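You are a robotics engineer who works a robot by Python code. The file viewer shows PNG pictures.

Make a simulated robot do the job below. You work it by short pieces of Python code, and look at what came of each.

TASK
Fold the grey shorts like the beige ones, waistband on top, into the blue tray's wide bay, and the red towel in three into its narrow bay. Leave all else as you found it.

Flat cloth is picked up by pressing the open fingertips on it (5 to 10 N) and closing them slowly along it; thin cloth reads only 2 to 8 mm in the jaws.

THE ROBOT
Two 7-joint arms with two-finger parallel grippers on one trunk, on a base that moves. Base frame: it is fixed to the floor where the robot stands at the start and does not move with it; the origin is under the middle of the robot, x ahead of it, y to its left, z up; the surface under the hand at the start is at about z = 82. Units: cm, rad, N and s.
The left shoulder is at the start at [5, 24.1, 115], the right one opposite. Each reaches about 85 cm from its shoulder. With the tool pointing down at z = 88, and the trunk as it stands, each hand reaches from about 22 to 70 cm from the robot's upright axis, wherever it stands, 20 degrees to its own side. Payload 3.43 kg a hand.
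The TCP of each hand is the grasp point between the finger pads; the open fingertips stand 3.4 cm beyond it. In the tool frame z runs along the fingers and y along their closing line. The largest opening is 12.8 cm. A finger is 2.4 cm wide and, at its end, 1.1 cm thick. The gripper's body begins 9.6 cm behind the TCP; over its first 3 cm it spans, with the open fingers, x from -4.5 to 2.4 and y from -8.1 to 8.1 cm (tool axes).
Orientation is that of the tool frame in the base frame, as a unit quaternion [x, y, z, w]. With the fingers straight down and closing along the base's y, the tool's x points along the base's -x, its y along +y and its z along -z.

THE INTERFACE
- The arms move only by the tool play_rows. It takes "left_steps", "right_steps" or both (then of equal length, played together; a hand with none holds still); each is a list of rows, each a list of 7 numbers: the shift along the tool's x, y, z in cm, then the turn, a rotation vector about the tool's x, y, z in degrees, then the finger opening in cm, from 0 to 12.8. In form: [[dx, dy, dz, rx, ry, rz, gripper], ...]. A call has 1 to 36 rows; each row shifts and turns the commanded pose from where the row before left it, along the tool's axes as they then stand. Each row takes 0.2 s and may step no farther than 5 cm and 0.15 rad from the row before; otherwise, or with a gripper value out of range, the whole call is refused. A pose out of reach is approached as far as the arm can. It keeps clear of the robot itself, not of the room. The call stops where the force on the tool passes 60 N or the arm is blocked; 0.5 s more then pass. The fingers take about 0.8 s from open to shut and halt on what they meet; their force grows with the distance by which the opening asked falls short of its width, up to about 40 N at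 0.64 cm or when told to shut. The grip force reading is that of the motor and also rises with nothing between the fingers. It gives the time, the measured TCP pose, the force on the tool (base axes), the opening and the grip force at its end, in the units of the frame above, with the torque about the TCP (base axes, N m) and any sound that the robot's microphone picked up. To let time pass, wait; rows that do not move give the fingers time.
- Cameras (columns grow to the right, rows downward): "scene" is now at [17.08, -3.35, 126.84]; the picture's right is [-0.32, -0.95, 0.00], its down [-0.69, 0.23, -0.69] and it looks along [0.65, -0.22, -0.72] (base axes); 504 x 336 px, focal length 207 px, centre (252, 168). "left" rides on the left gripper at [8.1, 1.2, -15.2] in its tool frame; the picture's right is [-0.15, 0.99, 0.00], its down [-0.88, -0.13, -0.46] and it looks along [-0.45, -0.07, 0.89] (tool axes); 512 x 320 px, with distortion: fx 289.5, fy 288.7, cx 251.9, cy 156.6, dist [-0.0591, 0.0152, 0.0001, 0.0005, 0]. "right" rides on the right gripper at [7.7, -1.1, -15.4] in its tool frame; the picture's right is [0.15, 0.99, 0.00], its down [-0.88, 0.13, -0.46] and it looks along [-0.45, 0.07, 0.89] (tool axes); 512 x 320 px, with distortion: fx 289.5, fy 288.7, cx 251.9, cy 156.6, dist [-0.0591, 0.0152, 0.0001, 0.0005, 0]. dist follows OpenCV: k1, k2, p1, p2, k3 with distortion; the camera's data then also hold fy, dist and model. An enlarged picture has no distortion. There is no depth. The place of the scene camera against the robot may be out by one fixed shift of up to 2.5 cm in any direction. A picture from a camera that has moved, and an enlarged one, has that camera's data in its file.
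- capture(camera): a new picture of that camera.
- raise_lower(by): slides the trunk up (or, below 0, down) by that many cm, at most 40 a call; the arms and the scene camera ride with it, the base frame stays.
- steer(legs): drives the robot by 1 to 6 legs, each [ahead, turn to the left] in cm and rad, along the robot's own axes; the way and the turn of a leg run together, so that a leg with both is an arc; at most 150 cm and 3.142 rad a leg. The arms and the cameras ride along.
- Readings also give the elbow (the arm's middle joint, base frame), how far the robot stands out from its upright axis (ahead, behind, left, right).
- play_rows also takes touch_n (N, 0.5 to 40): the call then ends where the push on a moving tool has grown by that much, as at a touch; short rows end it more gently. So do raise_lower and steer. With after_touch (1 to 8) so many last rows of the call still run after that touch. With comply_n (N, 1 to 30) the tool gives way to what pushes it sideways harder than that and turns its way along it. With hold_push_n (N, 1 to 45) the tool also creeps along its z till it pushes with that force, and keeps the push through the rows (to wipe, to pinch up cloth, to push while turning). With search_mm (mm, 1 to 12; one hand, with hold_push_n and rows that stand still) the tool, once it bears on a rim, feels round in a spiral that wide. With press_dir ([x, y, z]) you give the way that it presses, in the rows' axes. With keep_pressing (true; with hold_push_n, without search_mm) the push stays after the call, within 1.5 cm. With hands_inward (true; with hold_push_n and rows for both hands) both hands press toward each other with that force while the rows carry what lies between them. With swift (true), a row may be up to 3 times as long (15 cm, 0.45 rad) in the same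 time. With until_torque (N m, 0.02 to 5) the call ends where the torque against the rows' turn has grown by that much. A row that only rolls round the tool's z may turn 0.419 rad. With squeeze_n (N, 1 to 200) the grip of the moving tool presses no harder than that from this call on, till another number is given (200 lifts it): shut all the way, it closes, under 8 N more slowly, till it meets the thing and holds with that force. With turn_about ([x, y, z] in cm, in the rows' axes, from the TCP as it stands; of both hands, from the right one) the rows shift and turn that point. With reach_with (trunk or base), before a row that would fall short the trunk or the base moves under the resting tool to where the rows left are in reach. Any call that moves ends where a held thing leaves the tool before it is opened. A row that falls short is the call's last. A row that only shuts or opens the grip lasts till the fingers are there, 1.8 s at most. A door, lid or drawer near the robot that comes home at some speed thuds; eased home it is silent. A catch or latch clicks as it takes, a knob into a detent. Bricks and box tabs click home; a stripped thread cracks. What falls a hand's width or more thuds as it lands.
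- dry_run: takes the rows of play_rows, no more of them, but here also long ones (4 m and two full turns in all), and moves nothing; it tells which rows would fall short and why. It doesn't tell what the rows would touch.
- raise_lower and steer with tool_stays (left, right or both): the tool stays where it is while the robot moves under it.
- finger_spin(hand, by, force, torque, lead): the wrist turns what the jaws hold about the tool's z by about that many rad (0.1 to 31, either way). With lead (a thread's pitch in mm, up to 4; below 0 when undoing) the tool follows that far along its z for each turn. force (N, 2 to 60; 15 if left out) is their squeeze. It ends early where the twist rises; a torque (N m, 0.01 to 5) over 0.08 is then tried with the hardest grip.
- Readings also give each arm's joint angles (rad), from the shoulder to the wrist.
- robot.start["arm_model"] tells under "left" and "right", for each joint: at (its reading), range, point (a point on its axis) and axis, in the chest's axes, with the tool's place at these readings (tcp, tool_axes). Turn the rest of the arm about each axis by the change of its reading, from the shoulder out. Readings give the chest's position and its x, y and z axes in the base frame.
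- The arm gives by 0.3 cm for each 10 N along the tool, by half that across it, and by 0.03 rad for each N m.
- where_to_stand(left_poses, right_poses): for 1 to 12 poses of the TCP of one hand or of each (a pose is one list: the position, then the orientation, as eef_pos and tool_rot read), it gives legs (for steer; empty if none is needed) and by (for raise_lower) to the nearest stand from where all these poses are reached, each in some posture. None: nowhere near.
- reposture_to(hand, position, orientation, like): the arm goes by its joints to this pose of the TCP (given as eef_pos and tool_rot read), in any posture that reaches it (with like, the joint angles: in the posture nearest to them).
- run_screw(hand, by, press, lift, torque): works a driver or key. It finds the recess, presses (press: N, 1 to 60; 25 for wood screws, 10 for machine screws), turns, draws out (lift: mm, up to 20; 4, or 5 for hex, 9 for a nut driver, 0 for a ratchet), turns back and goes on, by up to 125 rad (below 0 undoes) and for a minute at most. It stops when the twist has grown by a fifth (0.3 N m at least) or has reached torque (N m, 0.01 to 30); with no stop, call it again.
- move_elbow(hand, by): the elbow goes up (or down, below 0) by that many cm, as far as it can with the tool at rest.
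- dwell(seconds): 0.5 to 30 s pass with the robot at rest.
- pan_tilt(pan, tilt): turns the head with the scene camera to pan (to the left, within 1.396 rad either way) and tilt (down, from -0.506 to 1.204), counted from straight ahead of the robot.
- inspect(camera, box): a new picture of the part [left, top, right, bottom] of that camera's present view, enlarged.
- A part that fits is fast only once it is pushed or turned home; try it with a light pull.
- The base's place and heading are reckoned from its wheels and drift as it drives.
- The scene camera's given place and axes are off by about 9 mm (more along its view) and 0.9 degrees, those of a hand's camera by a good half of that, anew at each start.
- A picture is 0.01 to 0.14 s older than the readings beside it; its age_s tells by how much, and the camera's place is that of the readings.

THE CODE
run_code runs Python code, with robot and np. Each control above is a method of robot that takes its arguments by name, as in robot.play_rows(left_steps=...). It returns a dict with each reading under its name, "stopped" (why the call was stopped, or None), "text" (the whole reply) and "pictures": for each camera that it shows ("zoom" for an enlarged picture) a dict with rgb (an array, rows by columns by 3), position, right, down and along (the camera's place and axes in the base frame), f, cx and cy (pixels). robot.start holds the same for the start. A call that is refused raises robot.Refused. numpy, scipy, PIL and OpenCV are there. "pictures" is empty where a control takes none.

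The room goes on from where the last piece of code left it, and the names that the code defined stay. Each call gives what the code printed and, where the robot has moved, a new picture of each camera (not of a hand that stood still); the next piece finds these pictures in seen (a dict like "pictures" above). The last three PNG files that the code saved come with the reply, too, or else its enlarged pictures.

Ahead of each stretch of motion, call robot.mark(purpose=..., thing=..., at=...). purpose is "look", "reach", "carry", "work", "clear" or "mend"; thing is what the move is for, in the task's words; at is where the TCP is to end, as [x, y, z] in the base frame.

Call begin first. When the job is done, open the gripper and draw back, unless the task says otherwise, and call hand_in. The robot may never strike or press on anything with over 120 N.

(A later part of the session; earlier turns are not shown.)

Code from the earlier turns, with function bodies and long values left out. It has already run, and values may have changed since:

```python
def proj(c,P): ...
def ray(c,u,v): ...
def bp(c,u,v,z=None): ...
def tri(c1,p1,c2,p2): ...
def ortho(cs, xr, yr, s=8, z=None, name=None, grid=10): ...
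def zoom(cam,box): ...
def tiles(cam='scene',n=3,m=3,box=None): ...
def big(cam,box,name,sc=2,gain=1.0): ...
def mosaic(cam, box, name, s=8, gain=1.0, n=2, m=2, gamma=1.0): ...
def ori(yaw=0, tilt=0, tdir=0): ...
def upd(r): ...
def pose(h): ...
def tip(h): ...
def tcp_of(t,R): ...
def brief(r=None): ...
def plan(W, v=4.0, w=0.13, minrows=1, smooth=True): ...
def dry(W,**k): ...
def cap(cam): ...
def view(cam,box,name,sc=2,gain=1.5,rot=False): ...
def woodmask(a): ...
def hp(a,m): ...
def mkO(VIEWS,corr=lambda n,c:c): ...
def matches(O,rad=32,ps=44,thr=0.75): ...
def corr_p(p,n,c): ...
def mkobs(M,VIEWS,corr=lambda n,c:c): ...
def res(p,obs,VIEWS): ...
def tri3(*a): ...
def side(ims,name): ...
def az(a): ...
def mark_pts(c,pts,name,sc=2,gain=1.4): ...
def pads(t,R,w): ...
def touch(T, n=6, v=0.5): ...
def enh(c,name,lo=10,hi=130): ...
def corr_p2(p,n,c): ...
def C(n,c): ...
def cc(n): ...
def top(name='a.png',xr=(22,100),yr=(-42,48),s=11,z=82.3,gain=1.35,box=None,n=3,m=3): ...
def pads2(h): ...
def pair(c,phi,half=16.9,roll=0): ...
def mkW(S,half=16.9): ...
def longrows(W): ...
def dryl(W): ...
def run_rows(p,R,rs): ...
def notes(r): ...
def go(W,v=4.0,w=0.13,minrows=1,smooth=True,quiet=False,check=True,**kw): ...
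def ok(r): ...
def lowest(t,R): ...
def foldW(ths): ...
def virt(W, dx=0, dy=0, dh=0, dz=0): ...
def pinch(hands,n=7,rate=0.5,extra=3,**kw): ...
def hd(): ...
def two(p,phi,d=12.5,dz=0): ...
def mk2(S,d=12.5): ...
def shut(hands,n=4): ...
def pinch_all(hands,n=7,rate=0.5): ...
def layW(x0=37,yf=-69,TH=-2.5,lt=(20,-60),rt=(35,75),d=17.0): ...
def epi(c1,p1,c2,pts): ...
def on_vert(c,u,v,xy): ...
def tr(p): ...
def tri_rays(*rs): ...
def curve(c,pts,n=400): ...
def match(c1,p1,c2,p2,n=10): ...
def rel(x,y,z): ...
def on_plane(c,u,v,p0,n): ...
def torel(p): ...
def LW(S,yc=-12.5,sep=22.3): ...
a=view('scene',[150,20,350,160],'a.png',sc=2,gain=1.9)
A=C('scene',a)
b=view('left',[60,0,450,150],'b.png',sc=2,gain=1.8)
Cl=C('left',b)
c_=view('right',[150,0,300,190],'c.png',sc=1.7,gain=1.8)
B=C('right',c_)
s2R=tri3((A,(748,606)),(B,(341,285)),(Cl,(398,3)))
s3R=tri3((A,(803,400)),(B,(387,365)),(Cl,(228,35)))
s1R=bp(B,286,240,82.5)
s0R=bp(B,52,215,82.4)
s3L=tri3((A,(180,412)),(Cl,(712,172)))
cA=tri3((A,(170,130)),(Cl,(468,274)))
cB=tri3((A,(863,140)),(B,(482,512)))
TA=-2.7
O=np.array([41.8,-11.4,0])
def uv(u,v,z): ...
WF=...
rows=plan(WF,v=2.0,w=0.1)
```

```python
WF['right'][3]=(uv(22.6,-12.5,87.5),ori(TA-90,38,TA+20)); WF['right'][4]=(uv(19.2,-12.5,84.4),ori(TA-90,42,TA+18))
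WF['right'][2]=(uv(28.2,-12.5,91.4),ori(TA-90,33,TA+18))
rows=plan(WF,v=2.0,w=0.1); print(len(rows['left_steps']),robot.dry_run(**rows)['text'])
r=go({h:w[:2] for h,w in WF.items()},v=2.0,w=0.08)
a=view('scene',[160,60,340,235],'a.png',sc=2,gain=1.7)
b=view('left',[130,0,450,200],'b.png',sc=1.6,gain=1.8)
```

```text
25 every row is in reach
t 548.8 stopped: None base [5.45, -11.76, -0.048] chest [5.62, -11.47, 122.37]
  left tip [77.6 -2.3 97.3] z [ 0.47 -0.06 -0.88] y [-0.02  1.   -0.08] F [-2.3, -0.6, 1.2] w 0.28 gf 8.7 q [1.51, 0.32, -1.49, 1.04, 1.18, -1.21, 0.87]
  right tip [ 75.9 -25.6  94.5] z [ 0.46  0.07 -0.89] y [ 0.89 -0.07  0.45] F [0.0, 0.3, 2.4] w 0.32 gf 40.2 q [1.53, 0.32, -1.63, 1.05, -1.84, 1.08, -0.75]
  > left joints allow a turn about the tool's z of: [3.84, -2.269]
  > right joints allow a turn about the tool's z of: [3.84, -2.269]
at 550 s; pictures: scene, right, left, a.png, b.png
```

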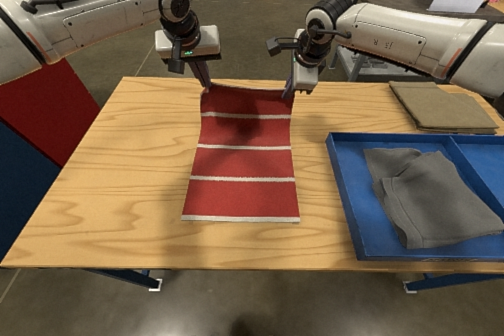

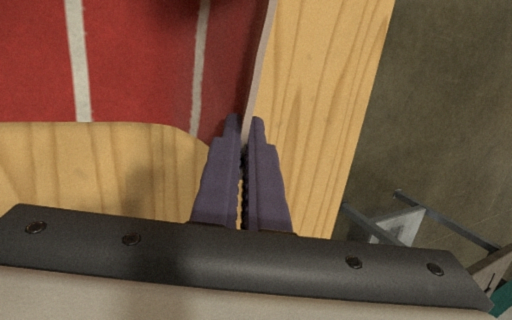

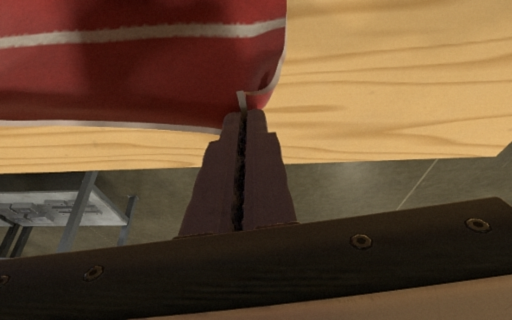

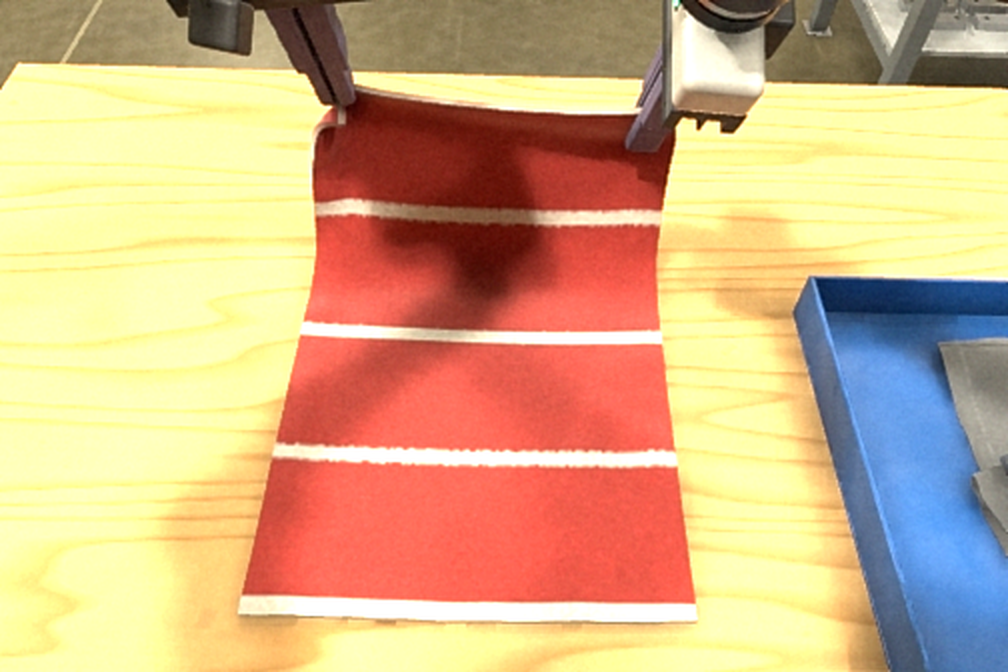

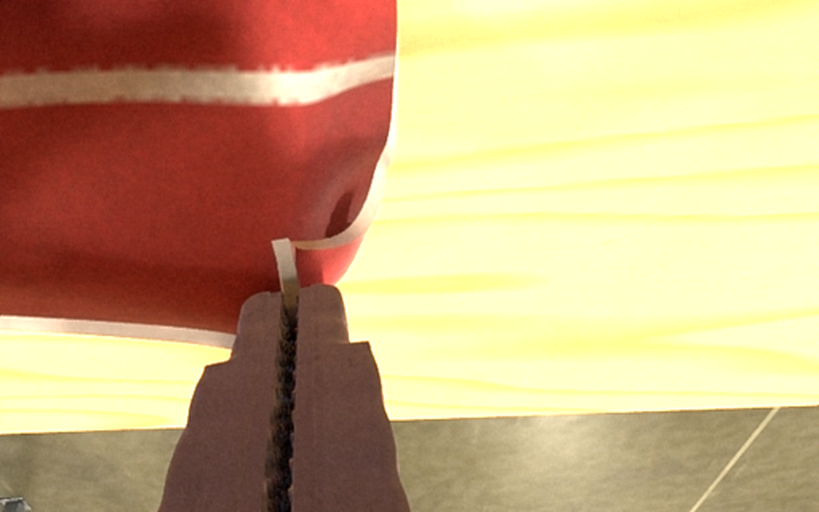

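```python
r=go({h:w[2:4] for h,w in WF.items()},v=1.6,w=0.08)
a=view('scene',[160,90,340,235],'a.png',sc=2,gain=1.7)
b=view('left',[130,0,450,200],'b.png',sc=1.6,gain=1.8)
c_=view('right',[110,0,400,200],'c.png',sc=1.6,gain=1.8)
```

```text
t 552.3 stopped: None base [5.45, -11.76, -0.048] chest [5.63, -11.47, 122.32]
  left tip [63.  -1.5 88.8] z [ 0.12  0.38 -0.92] y [0.03 0.92 0.39] F [-1.8, -1.1, 0.8] w 0.28 gf 8.3 q [1.46, 0.11, -1.69, 1.07, 1.22, -1.68, 0.98]
  right tip [ 63.7 -24.9  87.5] z [ 0.59  0.19 -0.79] y [ 0.81 -0.1   0.58] F [0.2, 2.7, 0.4] w 0.32 gf 39.7 q [1.35, 0.69, -1.72, 1.8, -2.4, 0.92, -0.16]
  > left joints allow a turn about the tool's z of: [4.014, -2.094]
  > right joints allow a turn about the tool's z of: [4.014, -3.491]
at 552 s; pictures: scene, right, left, a.png, b.png, c.png
```

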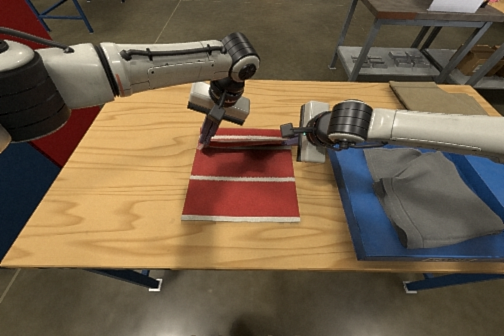

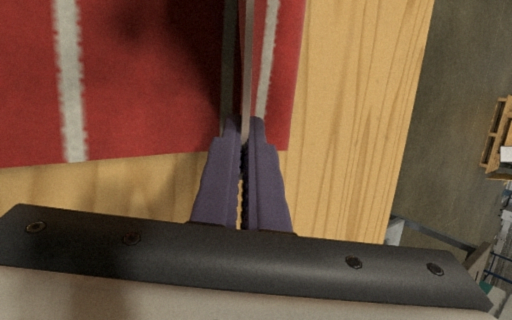

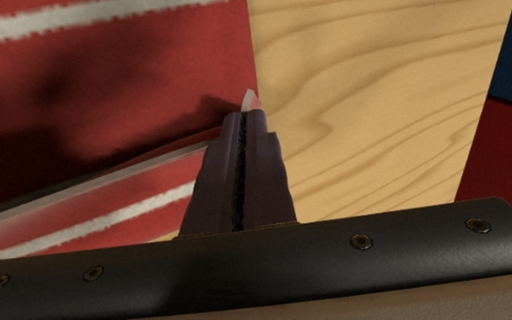

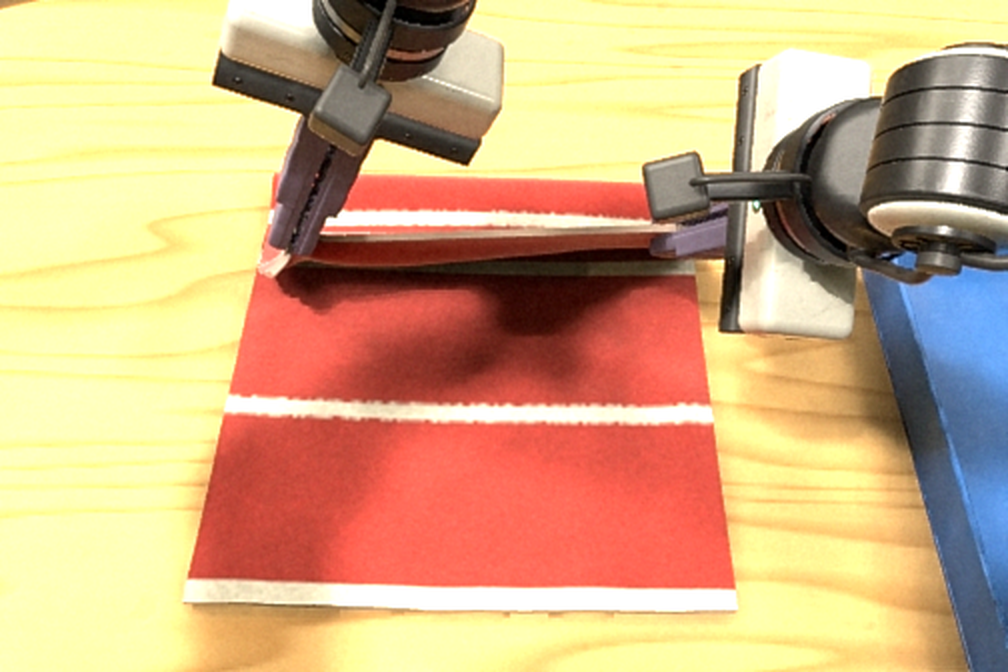

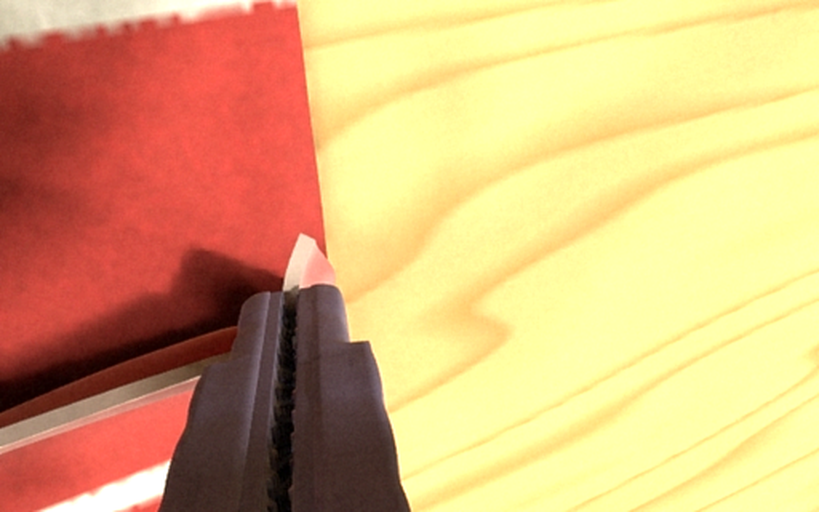

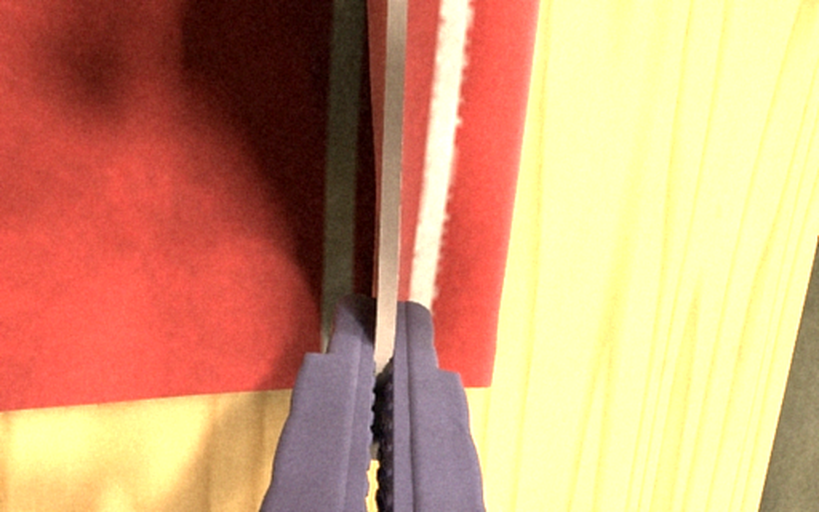

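```python
r=go({'left':[(uv(17.8,11,86.3),ori(TA,24,TA+82)),(uv(17.0,10.8,84.6),ori(TA,24,TA+85))],
      'right':[(uv(20.2,-12.5,85.4),ori(TA-90,41,TA+18)),WF['right'][4]]},v=1.0,w=0.06)
ts=top('a.png',xr=(35,80),yr=(-35,12),z=82.8,s=17,gain=1.6)
b=view('left',[130,0,450,200],'b.png',sc=1.6,gain=1.8)
c_=view('right',[110,0,400,200],'c.png',sc=1.6,gain=1.8)
```

```text
t 553.9 stopped: None base [5.45, -11.76, -0.048] chest [5.64, -11.48, 122.31]
  left tip [59.4 -1.4 84.6] z [ 0.06  0.4  -0.91] y [0.03 0.91 0.41] F [-1.6, -1.6, 2.0] w 0.28 gf 8.0 q [1.39, 0.11, -1.73, 1.12, 1.24, -1.68, 1.05]
  right tip [ 60.5 -24.8  84.4] z [ 0.65  0.17 -0.74] y [ 0.76 -0.11  0.64] F [0.6, 1.7, 1.7] w 0.32 gf 40.1 q [1.21, 0.72, -1.74, 1.91, -2.71, 0.96, 0.03]
  > left joints allow a turn about the tool's z of: [4.014, -2.269]
  > right joints allow a turn about the tool's z of: [3.665, -3.84]
at 554 s; pictures: scene, right, left, a.png, b.png, c.png
```

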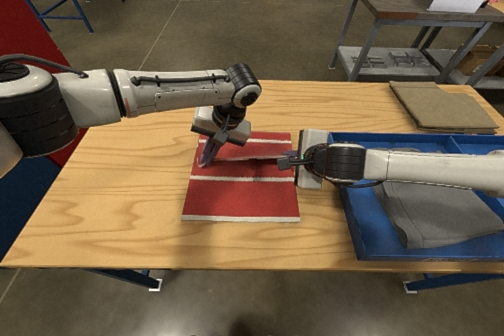

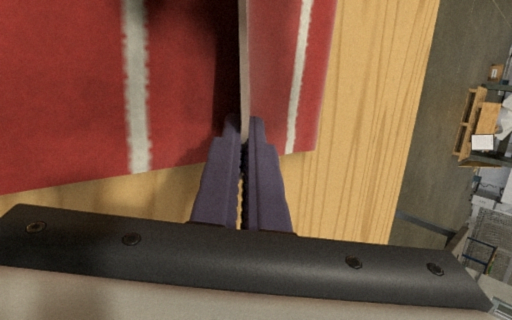

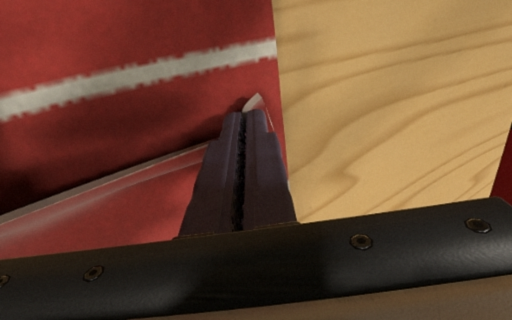

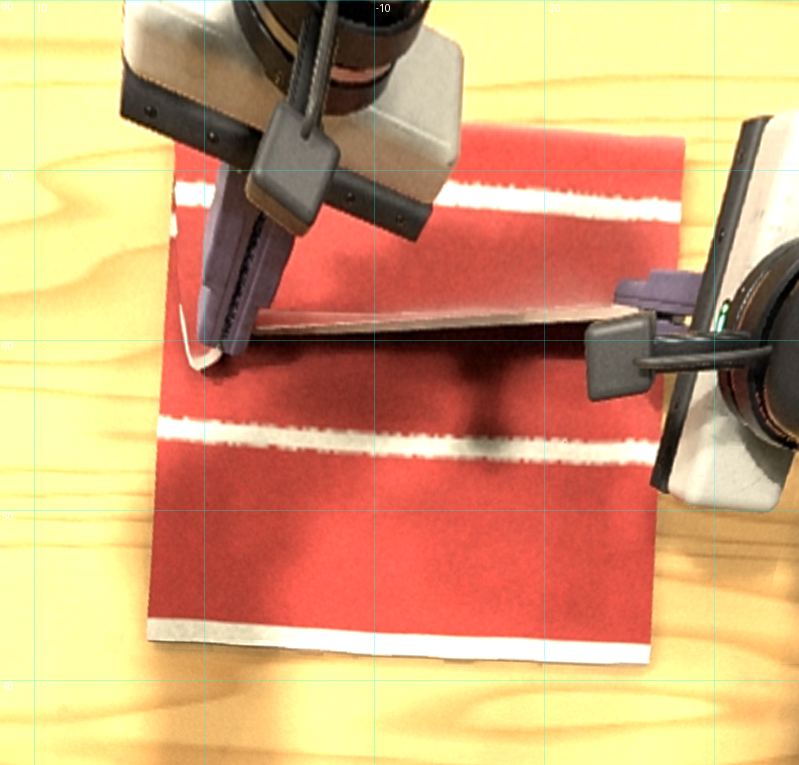

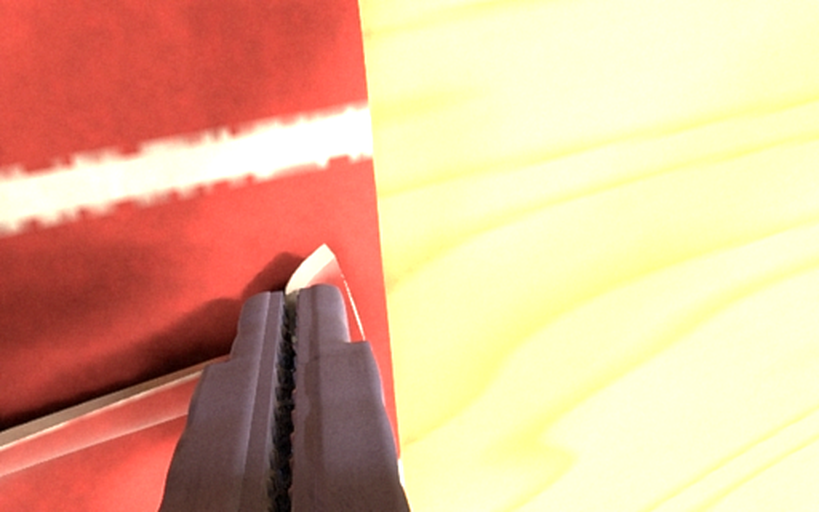

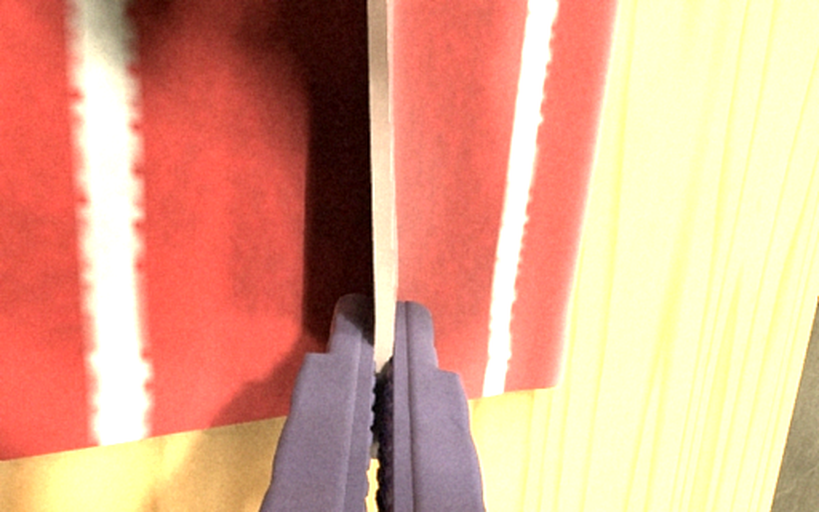

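```python
RV=ori(TA-90,0,0)
W={'left':[(uv(17.0,11.2,84.8),ori(TA,24,TA+85),2.0),(uv(16.5,12.0,86.5),ori(TA-3,22,TA+80),2.4),(uv(12,12.4,91),ori(TA-30,12,TA+60),3.0),(uv(2,12.6,89),RV,3.5)],
   'right':[(uv(18.8,-12.5,84.7),ori(TA-90,42,TA+18),1.6),(uv(15.0,-12.6,84.9),ori(TA-90,38,TA+18),1.6),(uv(11,-12.6,90),ori(TA-90,22,TA+15),2.6),(uv(2,-12.6,89),RV,3.5)]}
rows=plan(W,v=[0.15,1.2,2.5,3],w=0.12); print(len(rows['left_steps']),robot.dry_run(**rows)['text'])
robot.mark(purpose='clear',thing='red towel',at=[float(x) for x in tcp_of(*W['right'][2][:2])])
r=go({h:w[:3] for h,w in W.items()},v=[0.15,1.2,2.5],w=0.12)
ts=top('a.png',xr=(35,80),yr=(-35,12),z=82.8,s=17,gain=1.6)
b=view('left',[130,0,450,220],'b.png',sc=1.6,gain=1.8)
c_=view('right',[110,0,400,220],'c.png',sc=1.6,gain=1.8)
```

```text
21 every row is in reach
t 556.9 stopped: None base [5.45, -11.76, -0.049] chest [5.64, -11.49, 122.32]
  left tip [54.4  0.5 91. ] z [ 0.11  0.18 -0.98] y [0.53 0.82 0.21] F [0.4, 0.6, 0.1] w 2.96 gf 0.0 q [1.5, 0.48, -1.64, 1.7, 1.33, -1.62, 0.71]
  right tip [ 52.2 -24.5  90. ] z [ 0.36  0.08 -0.93] y [ 0.93 -0.07  0.36] F [-1.0, 0.7, -0.2] w 2.6 gf 0.0 q [1.44, 0.69, -1.67, 2.06, -2.1, 1.3, -0.11]
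  > left joints allow a turn about the tool's z of: [3.665, -2.443]
  > right joints allow a turn about the tool's z of: [3.84, -3.316]
at 557 s; pictures: scene, right, left, a.png, b.png, c.png
```

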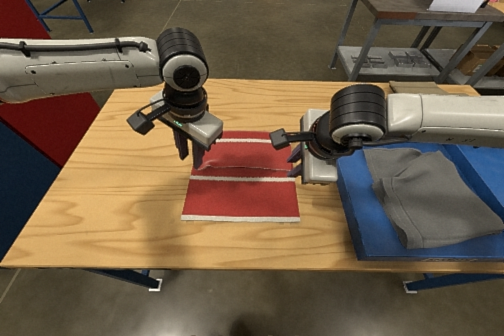

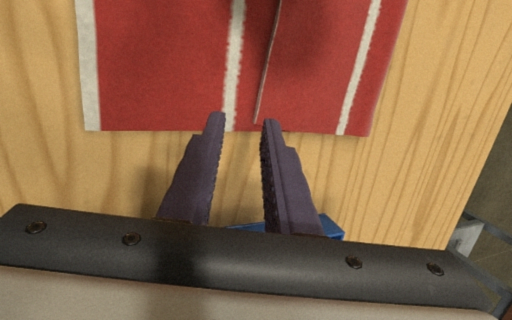

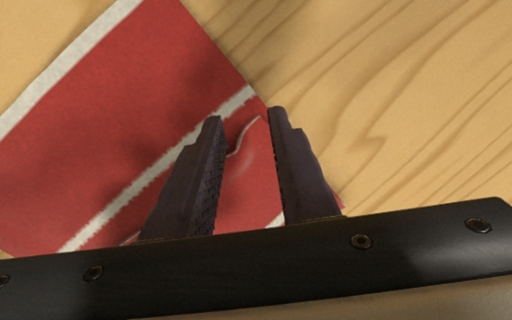

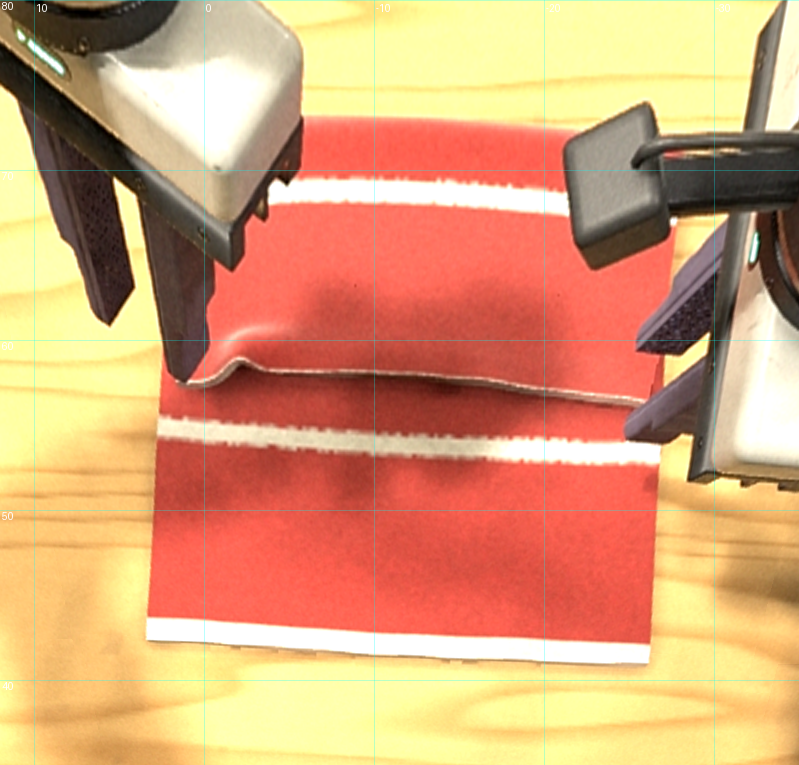

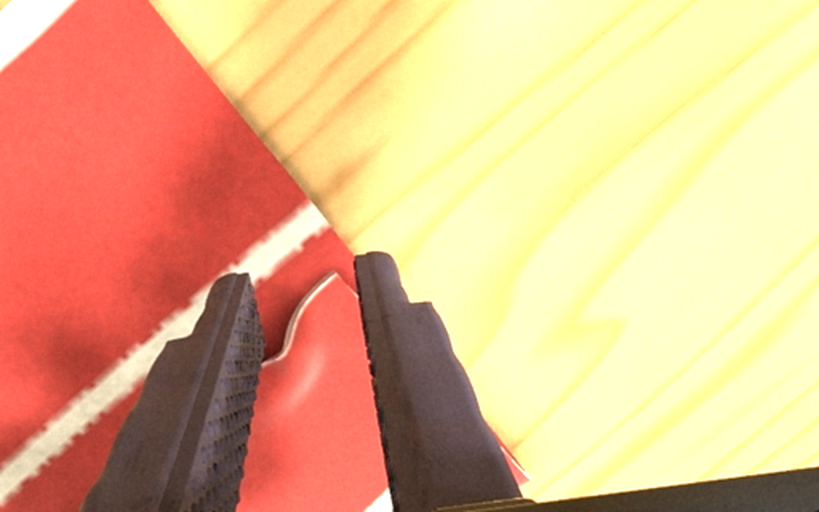

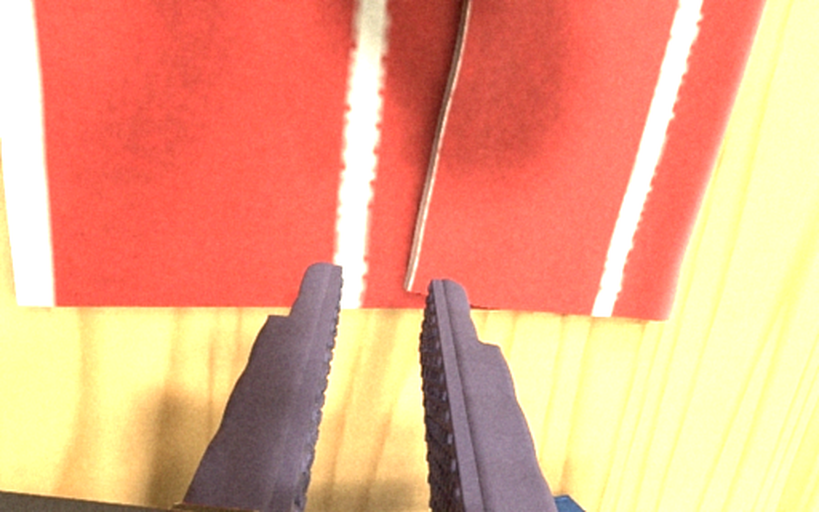

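```python
cs=cc('scene')
nl=np.array([42.35,3.35,0]); nr=np.array([41.0,-26.2,0]); O=(nl+nr)/2; TA=np.degrees(np.arctan2(*(nl-nr)[[1,0]]))-90; print(O,TA)
RV=ori(TA-90,0,0)
W={'left':[(uv(5,12.6,89.5),ori(TA-70,4,TA+40),3.6),(uv(1.3,12.6,86),RV,3.6),(uv(1.3,12.6,83.9),RV,3.6)],
   'right':[(uv(4.5,-12.6,89),ori(TA-90,8,TA+10),3.6),(uv(1.3,-12.6,86),RV,3.6),(uv(1.3,-12.6,83.9),RV,3.6)]}
robot.mark(purpose='reach',thing='red towel',at=[float(x) for x in tcp_of(uv(1.3,-12.6,82.6),RV)])
r=go(W,v=[3,2.5,1.2],w=0.12)
b=view('left',[150,20,350,190],'b.png',sc=1.4,gain=1.6)
c_=view('right',[150,20,350,190],'c.png',sc=1.4,gain=1.6)
```

```text
[ 41.675 -11.425   0.   ] -2.615754875421871
t 559.7 stopped: None base [5.45, -11.76, -0.048] chest [5.63, -11.48, 122.2]
  left tip [43.5  1.1 84. ] z [-0.  0. -1.] y [ 1.   -0.05 -0.  ] F [1.2, -0.3, 0.8] w 3.56 gf 0.0 q [1.37, 0.7, -1.72, 2.03, 1.3, -1.39, -0.21]
  right tip [ 42.4 -24.1  83.9] z [ 0. -0. -1.] y [ 1.   -0.05  0.  ] F [-0.8, -1.1, 0.0] w 3.68 gf 0.0 q [1.37, 0.59, -1.73, 1.99, -1.84, 1.4, -0.14]
  > left joints allow a turn about the tool's z of: [2.793, -3.316]
  > right joints allow a turn about the tool's z of: [3.491, -2.793]
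at 560 s; pictures: scene, right, left, b.png, c.png
```

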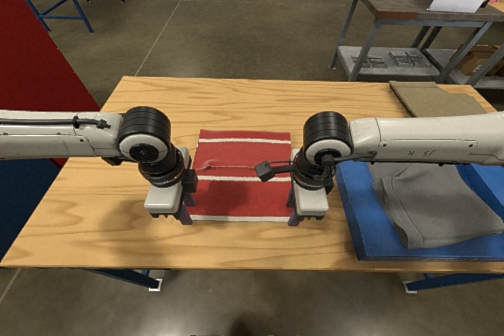

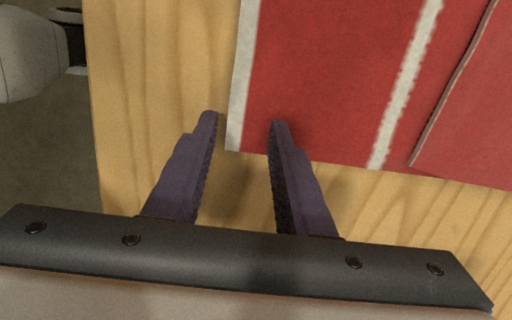

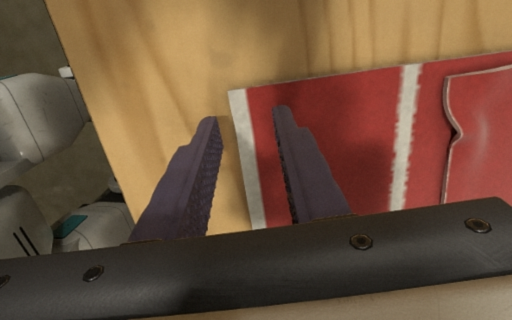

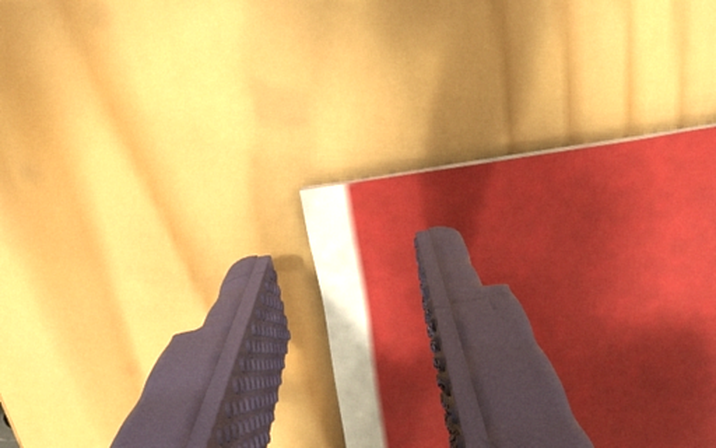

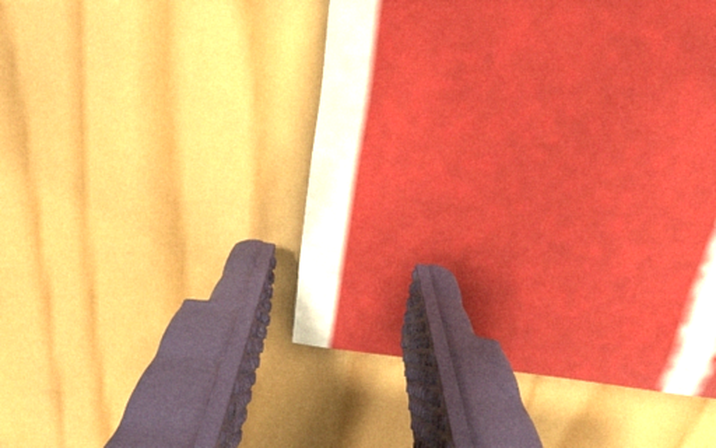

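```python
r=touch({'left':uv(1.3,12.6,82.3),'right':uv(1.3,-12.6,82.3)},n=5,v=0.4)
r=pinch_all(['left','right'],n=7,rate=0.45)
b=view('left',[150,20,350,190],'b.png',sc=1.4,gain=1.6)
c_=view('right',[150,20,350,190],'c.png',sc=1.4,gain=1.6)
ts=top('a.png',xr=(35,80),yr=(-35,12),z=82.8,s=17,gain=1.6)
```

```text
t 561.2 stopped: None base [5.45, -11.76, -0.049] chest [5.61, -11.48, 122.21]
  left tip [43.5  1.1 82.4] z [ 0.  0. -1.] y [ 1.   -0.05 -0.  ] F [0.3, 0.5, 2.3] w 3.56 gf 0.1 q [1.34, 0.7, -1.74, 2.01, 1.27, -1.37, -0.21]
  right tip [ 42.4 -24.1  82.4] z [-0. -0. -1.] y [ 1.   -0.05 -0.  ] F [-1.2, -2.1, 3.5] w 3.68 gf 0.1 q [1.34, 0.58, -1.74, 1.96, -1.86, 1.38, -0.15]
  > left joints allow a turn about the tool's z of: [2.793, -3.316]
  > right joints allow a turn about the tool's z of: [3.491, -2.793]
t 566.8 stopped: None base [5.45, -11.76, -0.048] chest [5.59, -11.48, 122.2]
  left tip [43.7  1.  82.3] z [ 0.01 -0.   -1.  ] y [ 1.   -0.05  0.01] F [1.7, 0.1, 7.6] w 0.36 gf 39.7 q [1.33, 0.7, -1.74, 2.01, 1.26, -1.36, -0.21]
  right tip [ 42.5 -24.1  82.3] z [ 0.    0.01 -1.  ] y [ 1.   -0.04  0.  ] F [1.2, 0.8, 5.5] w 0.44 gf 40.3 q [1.34, 0.59, -1.74, 1.96, -1.87, 1.37, -0.15]
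  > left joints allow a turn about the tool's z of: [2.793, -3.316]
  > right joints allow a turn about the tool's z of: [3.491, -2.793]
at 567 s; pictures: scene, right, left, b.png, c.png, a.png
```

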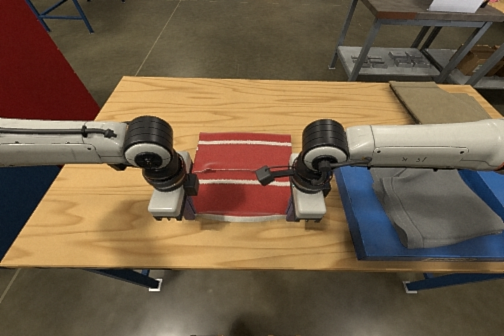

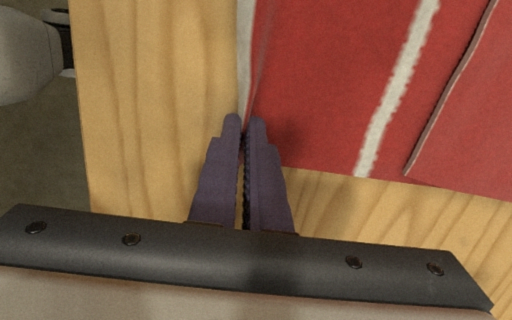

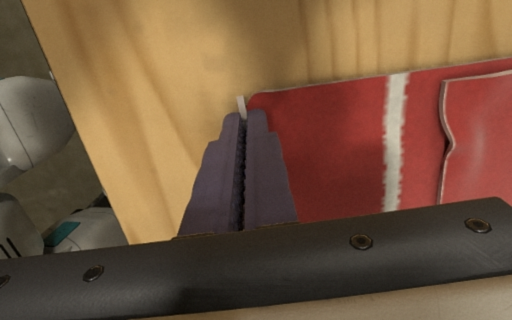

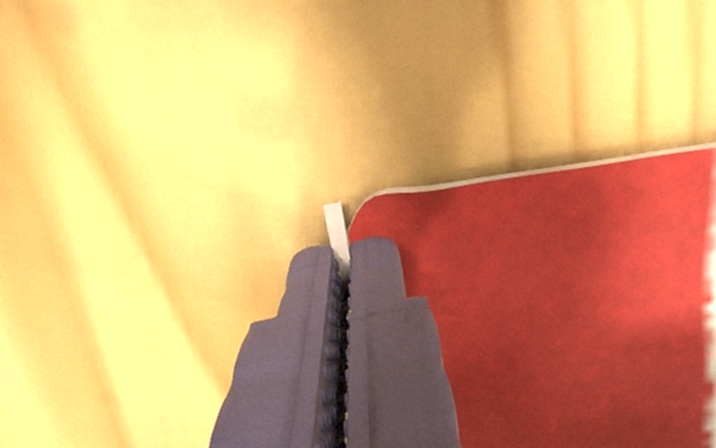

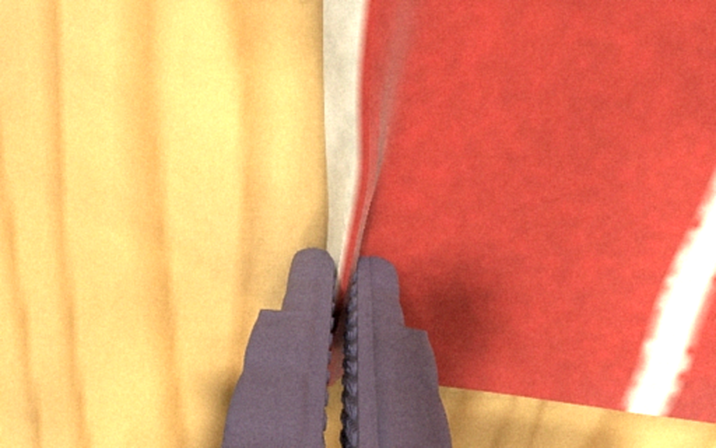

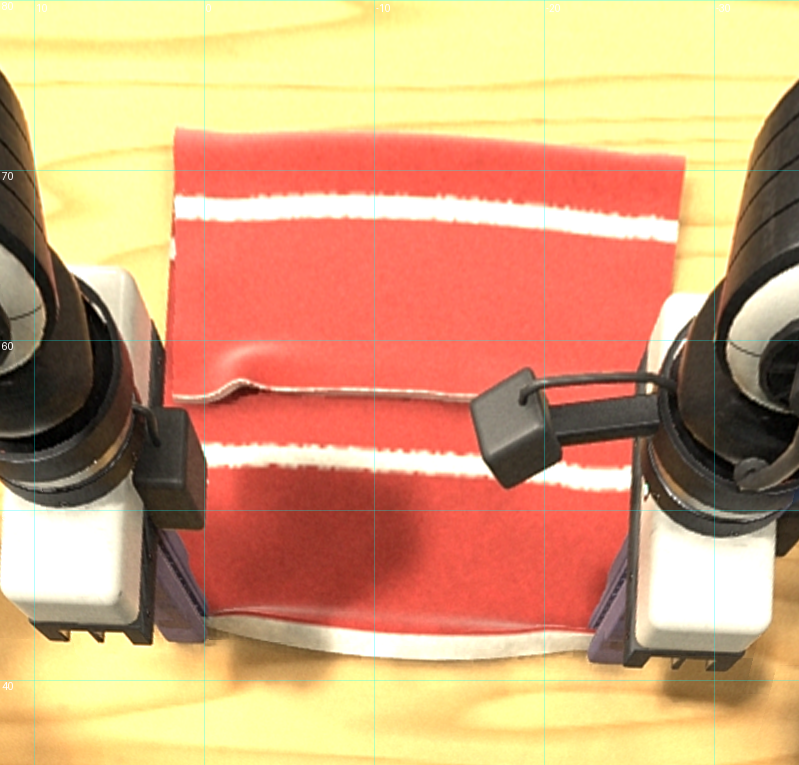

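```python
def sym(L): return {'left':[(uv(u,12.5,z),R,*g) for u,z,R,*g in L],'right':[(uv(u,-12.6,z),R,*g) for u,z,R,*g in L]}
for lb in (12,8,4,0):
    L=[(2.6,84.8,RV),(5.5,88,RV),(10,91.3,RV),(14.5,92.3,RV),(19.3,90,ori(TA-90,lb*.4,TA+180)),(23.2,86.9,ori(TA-90,lb*.8,TA+180)),(25.3,84.7,ori(TA-90,lb,TA+180))]
    t=robot.dry_run(**plan(sym(L),v=1.6,w=0.08))['text']; print(lb,t[:150])
    if 'every row' in t: break
robot.mark(purpose='work',thing='red towel',at=[float(x) for x in tcp_of(*sym(L)['right'][-1])])
r=go(sym(L),v=1.6,w=0.08)
b=view('left',[60,0,400,200],'b.png',sc=1.6,gain=1.6)
c_=view('right',[60,0,400,210],'c.png',sc=1.6,gain=1.6)
ts=top('a.png',xr=(45,80),yr=(-35,12),z=83.2,s=17,gain=1.6)
```

```text
12 left hand would fall short: row 19, 20 (row 19: the arm is stretched; short by 0.8 cm and 0.017 rad; no clear posture reaches the last pose from here;
8 left hand would fall short: row 20 (row 20: the arm is stretched; short by 0.8 cm and 0.0 rad; the last pose is in reach with the trunk moved by -5.0 
4 every row is in reach
t 571.5 stopped: None base [5.44, -11.76, -0.048] chest [5.62, -11.49, 122.13]
  left tip [67.4  0.  84.1] z [-0.07  0.   -1.  ] y [ 1.   -0.04 -0.07] F [-0.2, -1.2, 1.2] w 0.32 gf 39.7 q [1.38, 0.09, -1.57, 0.52, 1.52, -1.47, -1.14]
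  right tip [ 66.3 -25.3  84.4] z [-0.07  0.   -1.  ] y [ 1.   -0.06 -0.07] F [-1.2, -0.8, 0.1] w 0.44 gf 39.6 q [1.39, -0.04, -1.59, 0.37, -1.6, 1.47, -1.16]
  > left joints allow a turn about the tool's z of: [1.745, -4.014]
  > right joints allow a turn about the tool's z of: [4.189, -1.745]
at 572 s; pictures: scene, right, left, b.png, c.png, a.png
```

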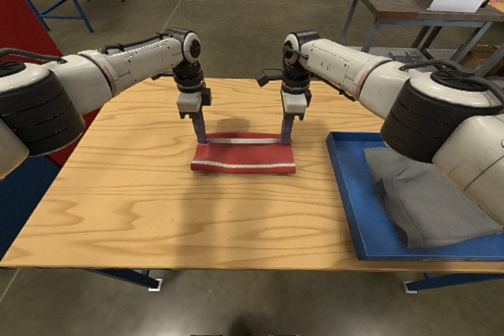

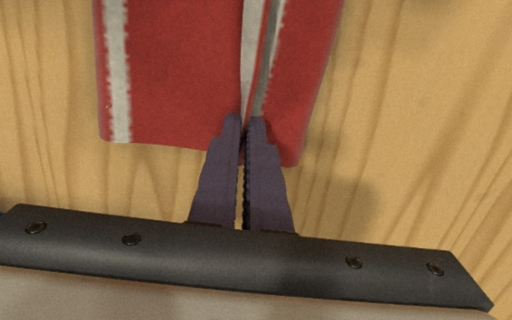

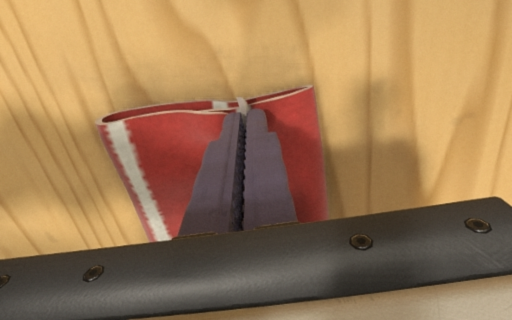

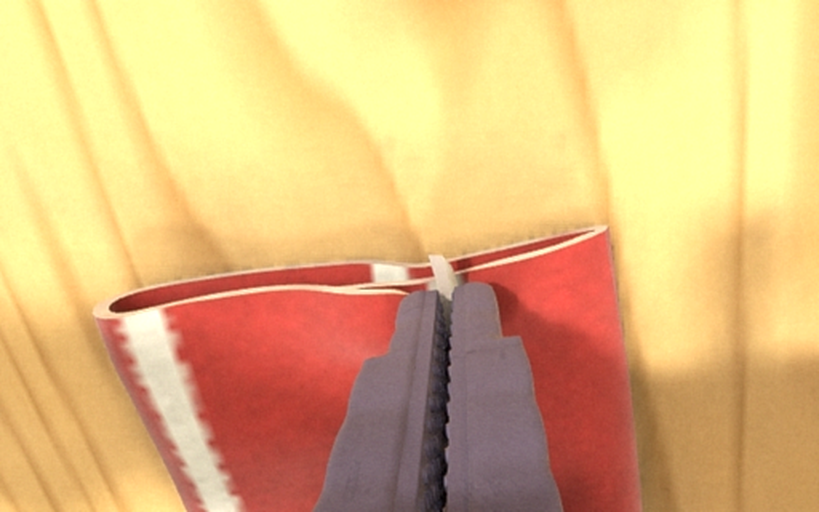

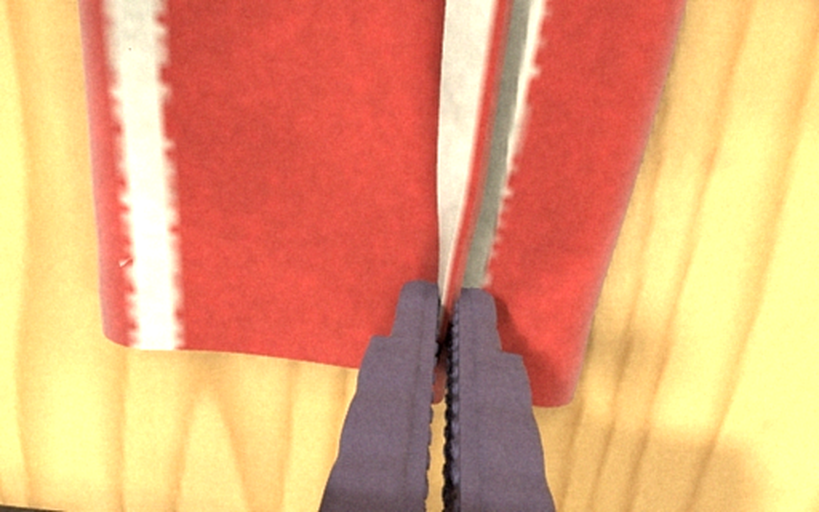

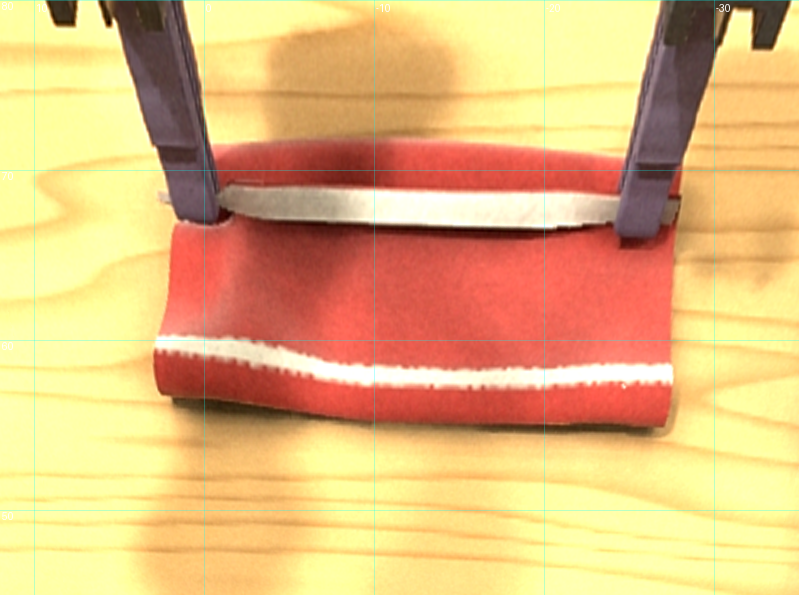

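```python
robot.mark(purpose='clear',thing='red towel',at=[float(x) for x in tcp_of(uv(26.5,-12.6,85),RV)])
r=go(sym([(26.6,85.0,ori(TA-90,3,TA),4.0)]),v=0.3,w=0.05,minrows=5)
b=view('left',[60,0,400,200],'b.png',sc=1.6,gain=1.6)
c_=view('right',[60,0,400,210],'c.png',sc=1.6,gain=1.6)
ts=top('a.png',xr=(45,80),yr=(-35,12),z=83.2,s=17,gain=1.6)
```

```text
t 573.2 stopped: None base [5.45, -11.76, -0.048] chest [5.63, -11.48, 122.3]
  left tip [68.8 -0.2 85. ] z [ 0.05  0.   -1.  ] y [ 1.   -0.04  0.05] F [-0.6, -0.1, -1.1] w 4.0 gf 0.1 q [1.41, 0.2, -1.63, 0.76, 1.5, -1.36, -0.99]
  right tip [ 67.6 -25.2  84.9] z [ 0.05 -0.01 -1.  ] y [ 1.   -0.04  0.05] F [-0.2, 0.2, -0.5] w 4.04 gf 0.2 q [1.4, 0.11, -1.62, 0.7, -1.66, 1.36, -0.97]
  > left joints allow a turn about the tool's z of: [1.92, -4.014]
  > right joints allow a turn about the tool's z of: [4.014, -1.92]
at 573 s; pictures: scene, right, left, b.png, c.png, a.png
```

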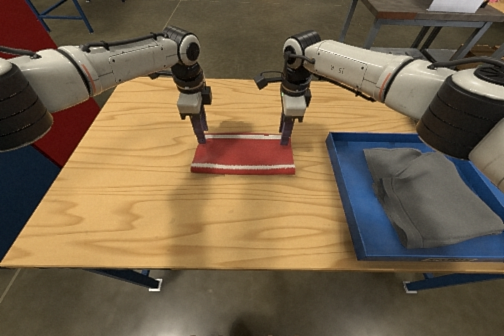

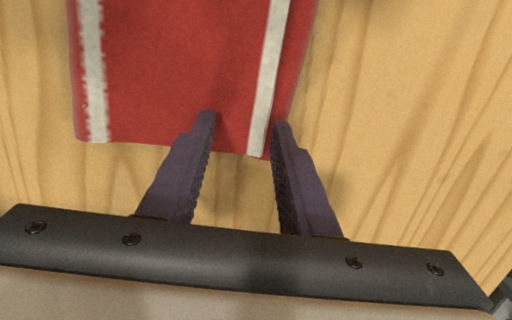

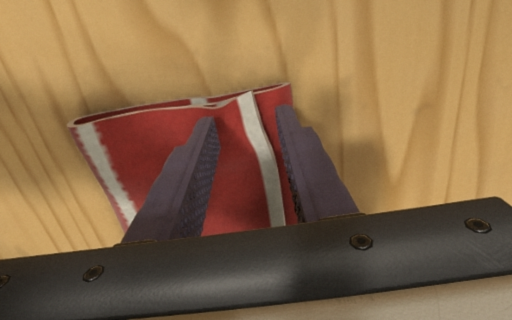

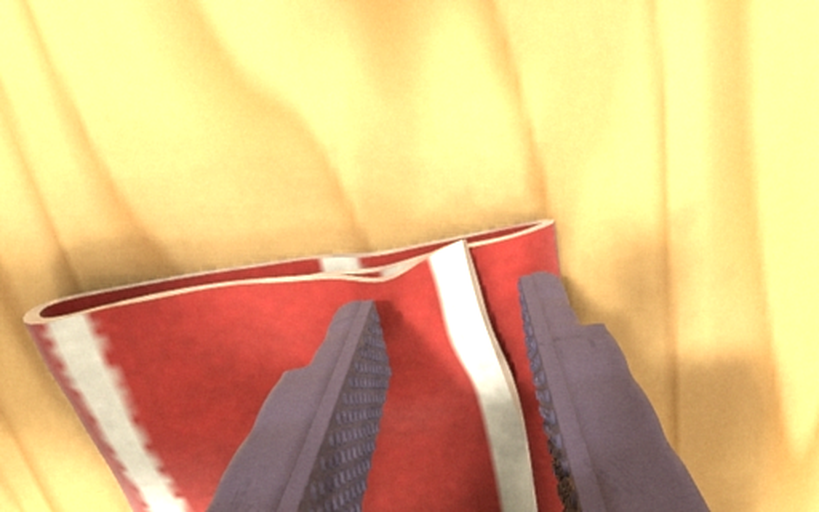

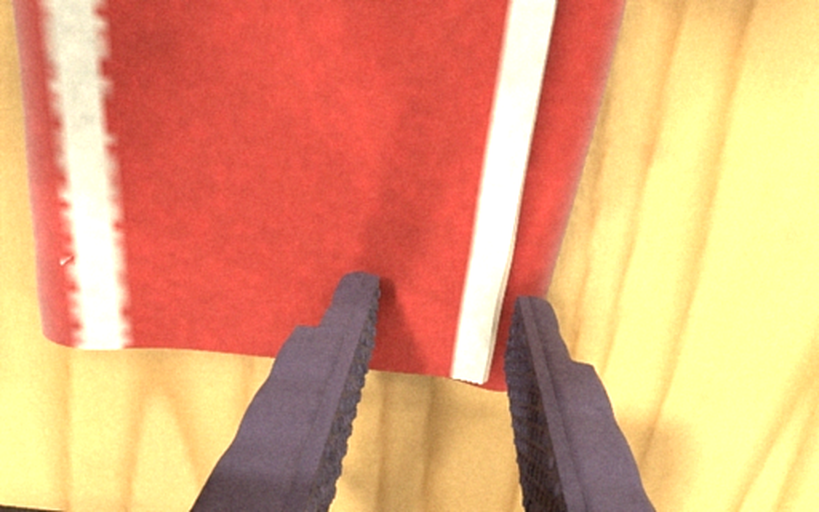

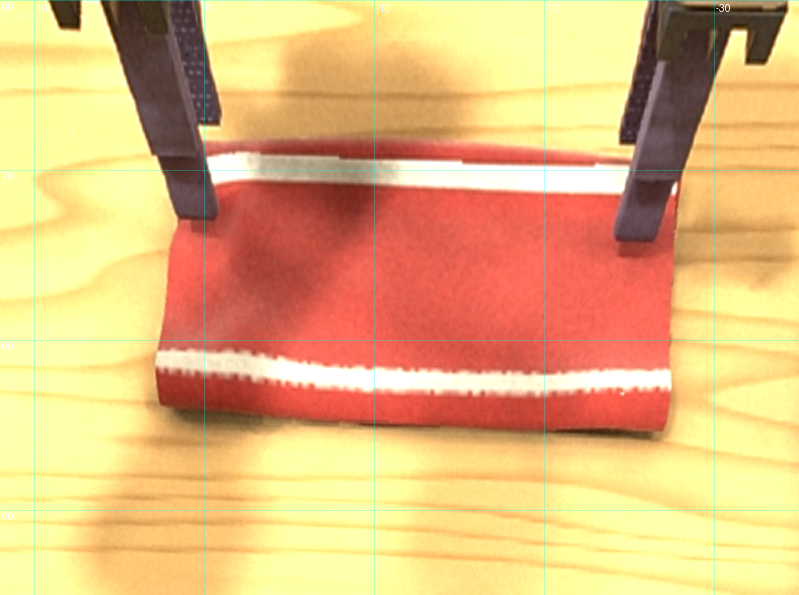

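```python
Bl=C('left',b); Br=C('right',c_)
def touv(p): p=np.array(p)-O; return np.array([p@az(TA),p@az(TA+90),p[2]]).round(1)
for z in (82.6,83.2):
    print(z,'L fold',touv(bp(Bl,555,222,z)),'L hem',touv(bp(Bl,466,241,z+1)),'L near',touv(bp(Bl,26,320,z+.3)))
    print(z,'R fold side',touv(bp(Br,553,285,z)),touv(bp(Br,625,5,z)),'R hem',touv(bp(Br,488,384,z+1)),'R near',touv(bp(Br,44,338,z+.3)))
print(touv(tip('left')),touv(tip('right')))
```

```text
82.6 L fold [30.2 14.6 82.6] L hem [27.4 14.7 83.6] L near [13.7 14.4 82.9]
82.6 R fold side [ 30.2 -11.6  82.6] [30.4 -3.2 82.6] R hem [ 28.4 -15.1  83.6] R near [ 13.6 -15.6  82.9]
83.2 L fold [30.1 14.7 83.2] L hem [27.4 14.9 84.2] L near [14.1 14.6 83.5]
83.2 R fold side [ 30.  -11.4  83.2] [30.3 -3.2 83.2] R hem [ 28.3 -14.8  84.2] R near [ 13.9 -15.3  83.5]
[26.6 12.5 85. ] [ 26.5 -12.6  84.9]
at 573 s; pictures: none, as the robot has not moved
```

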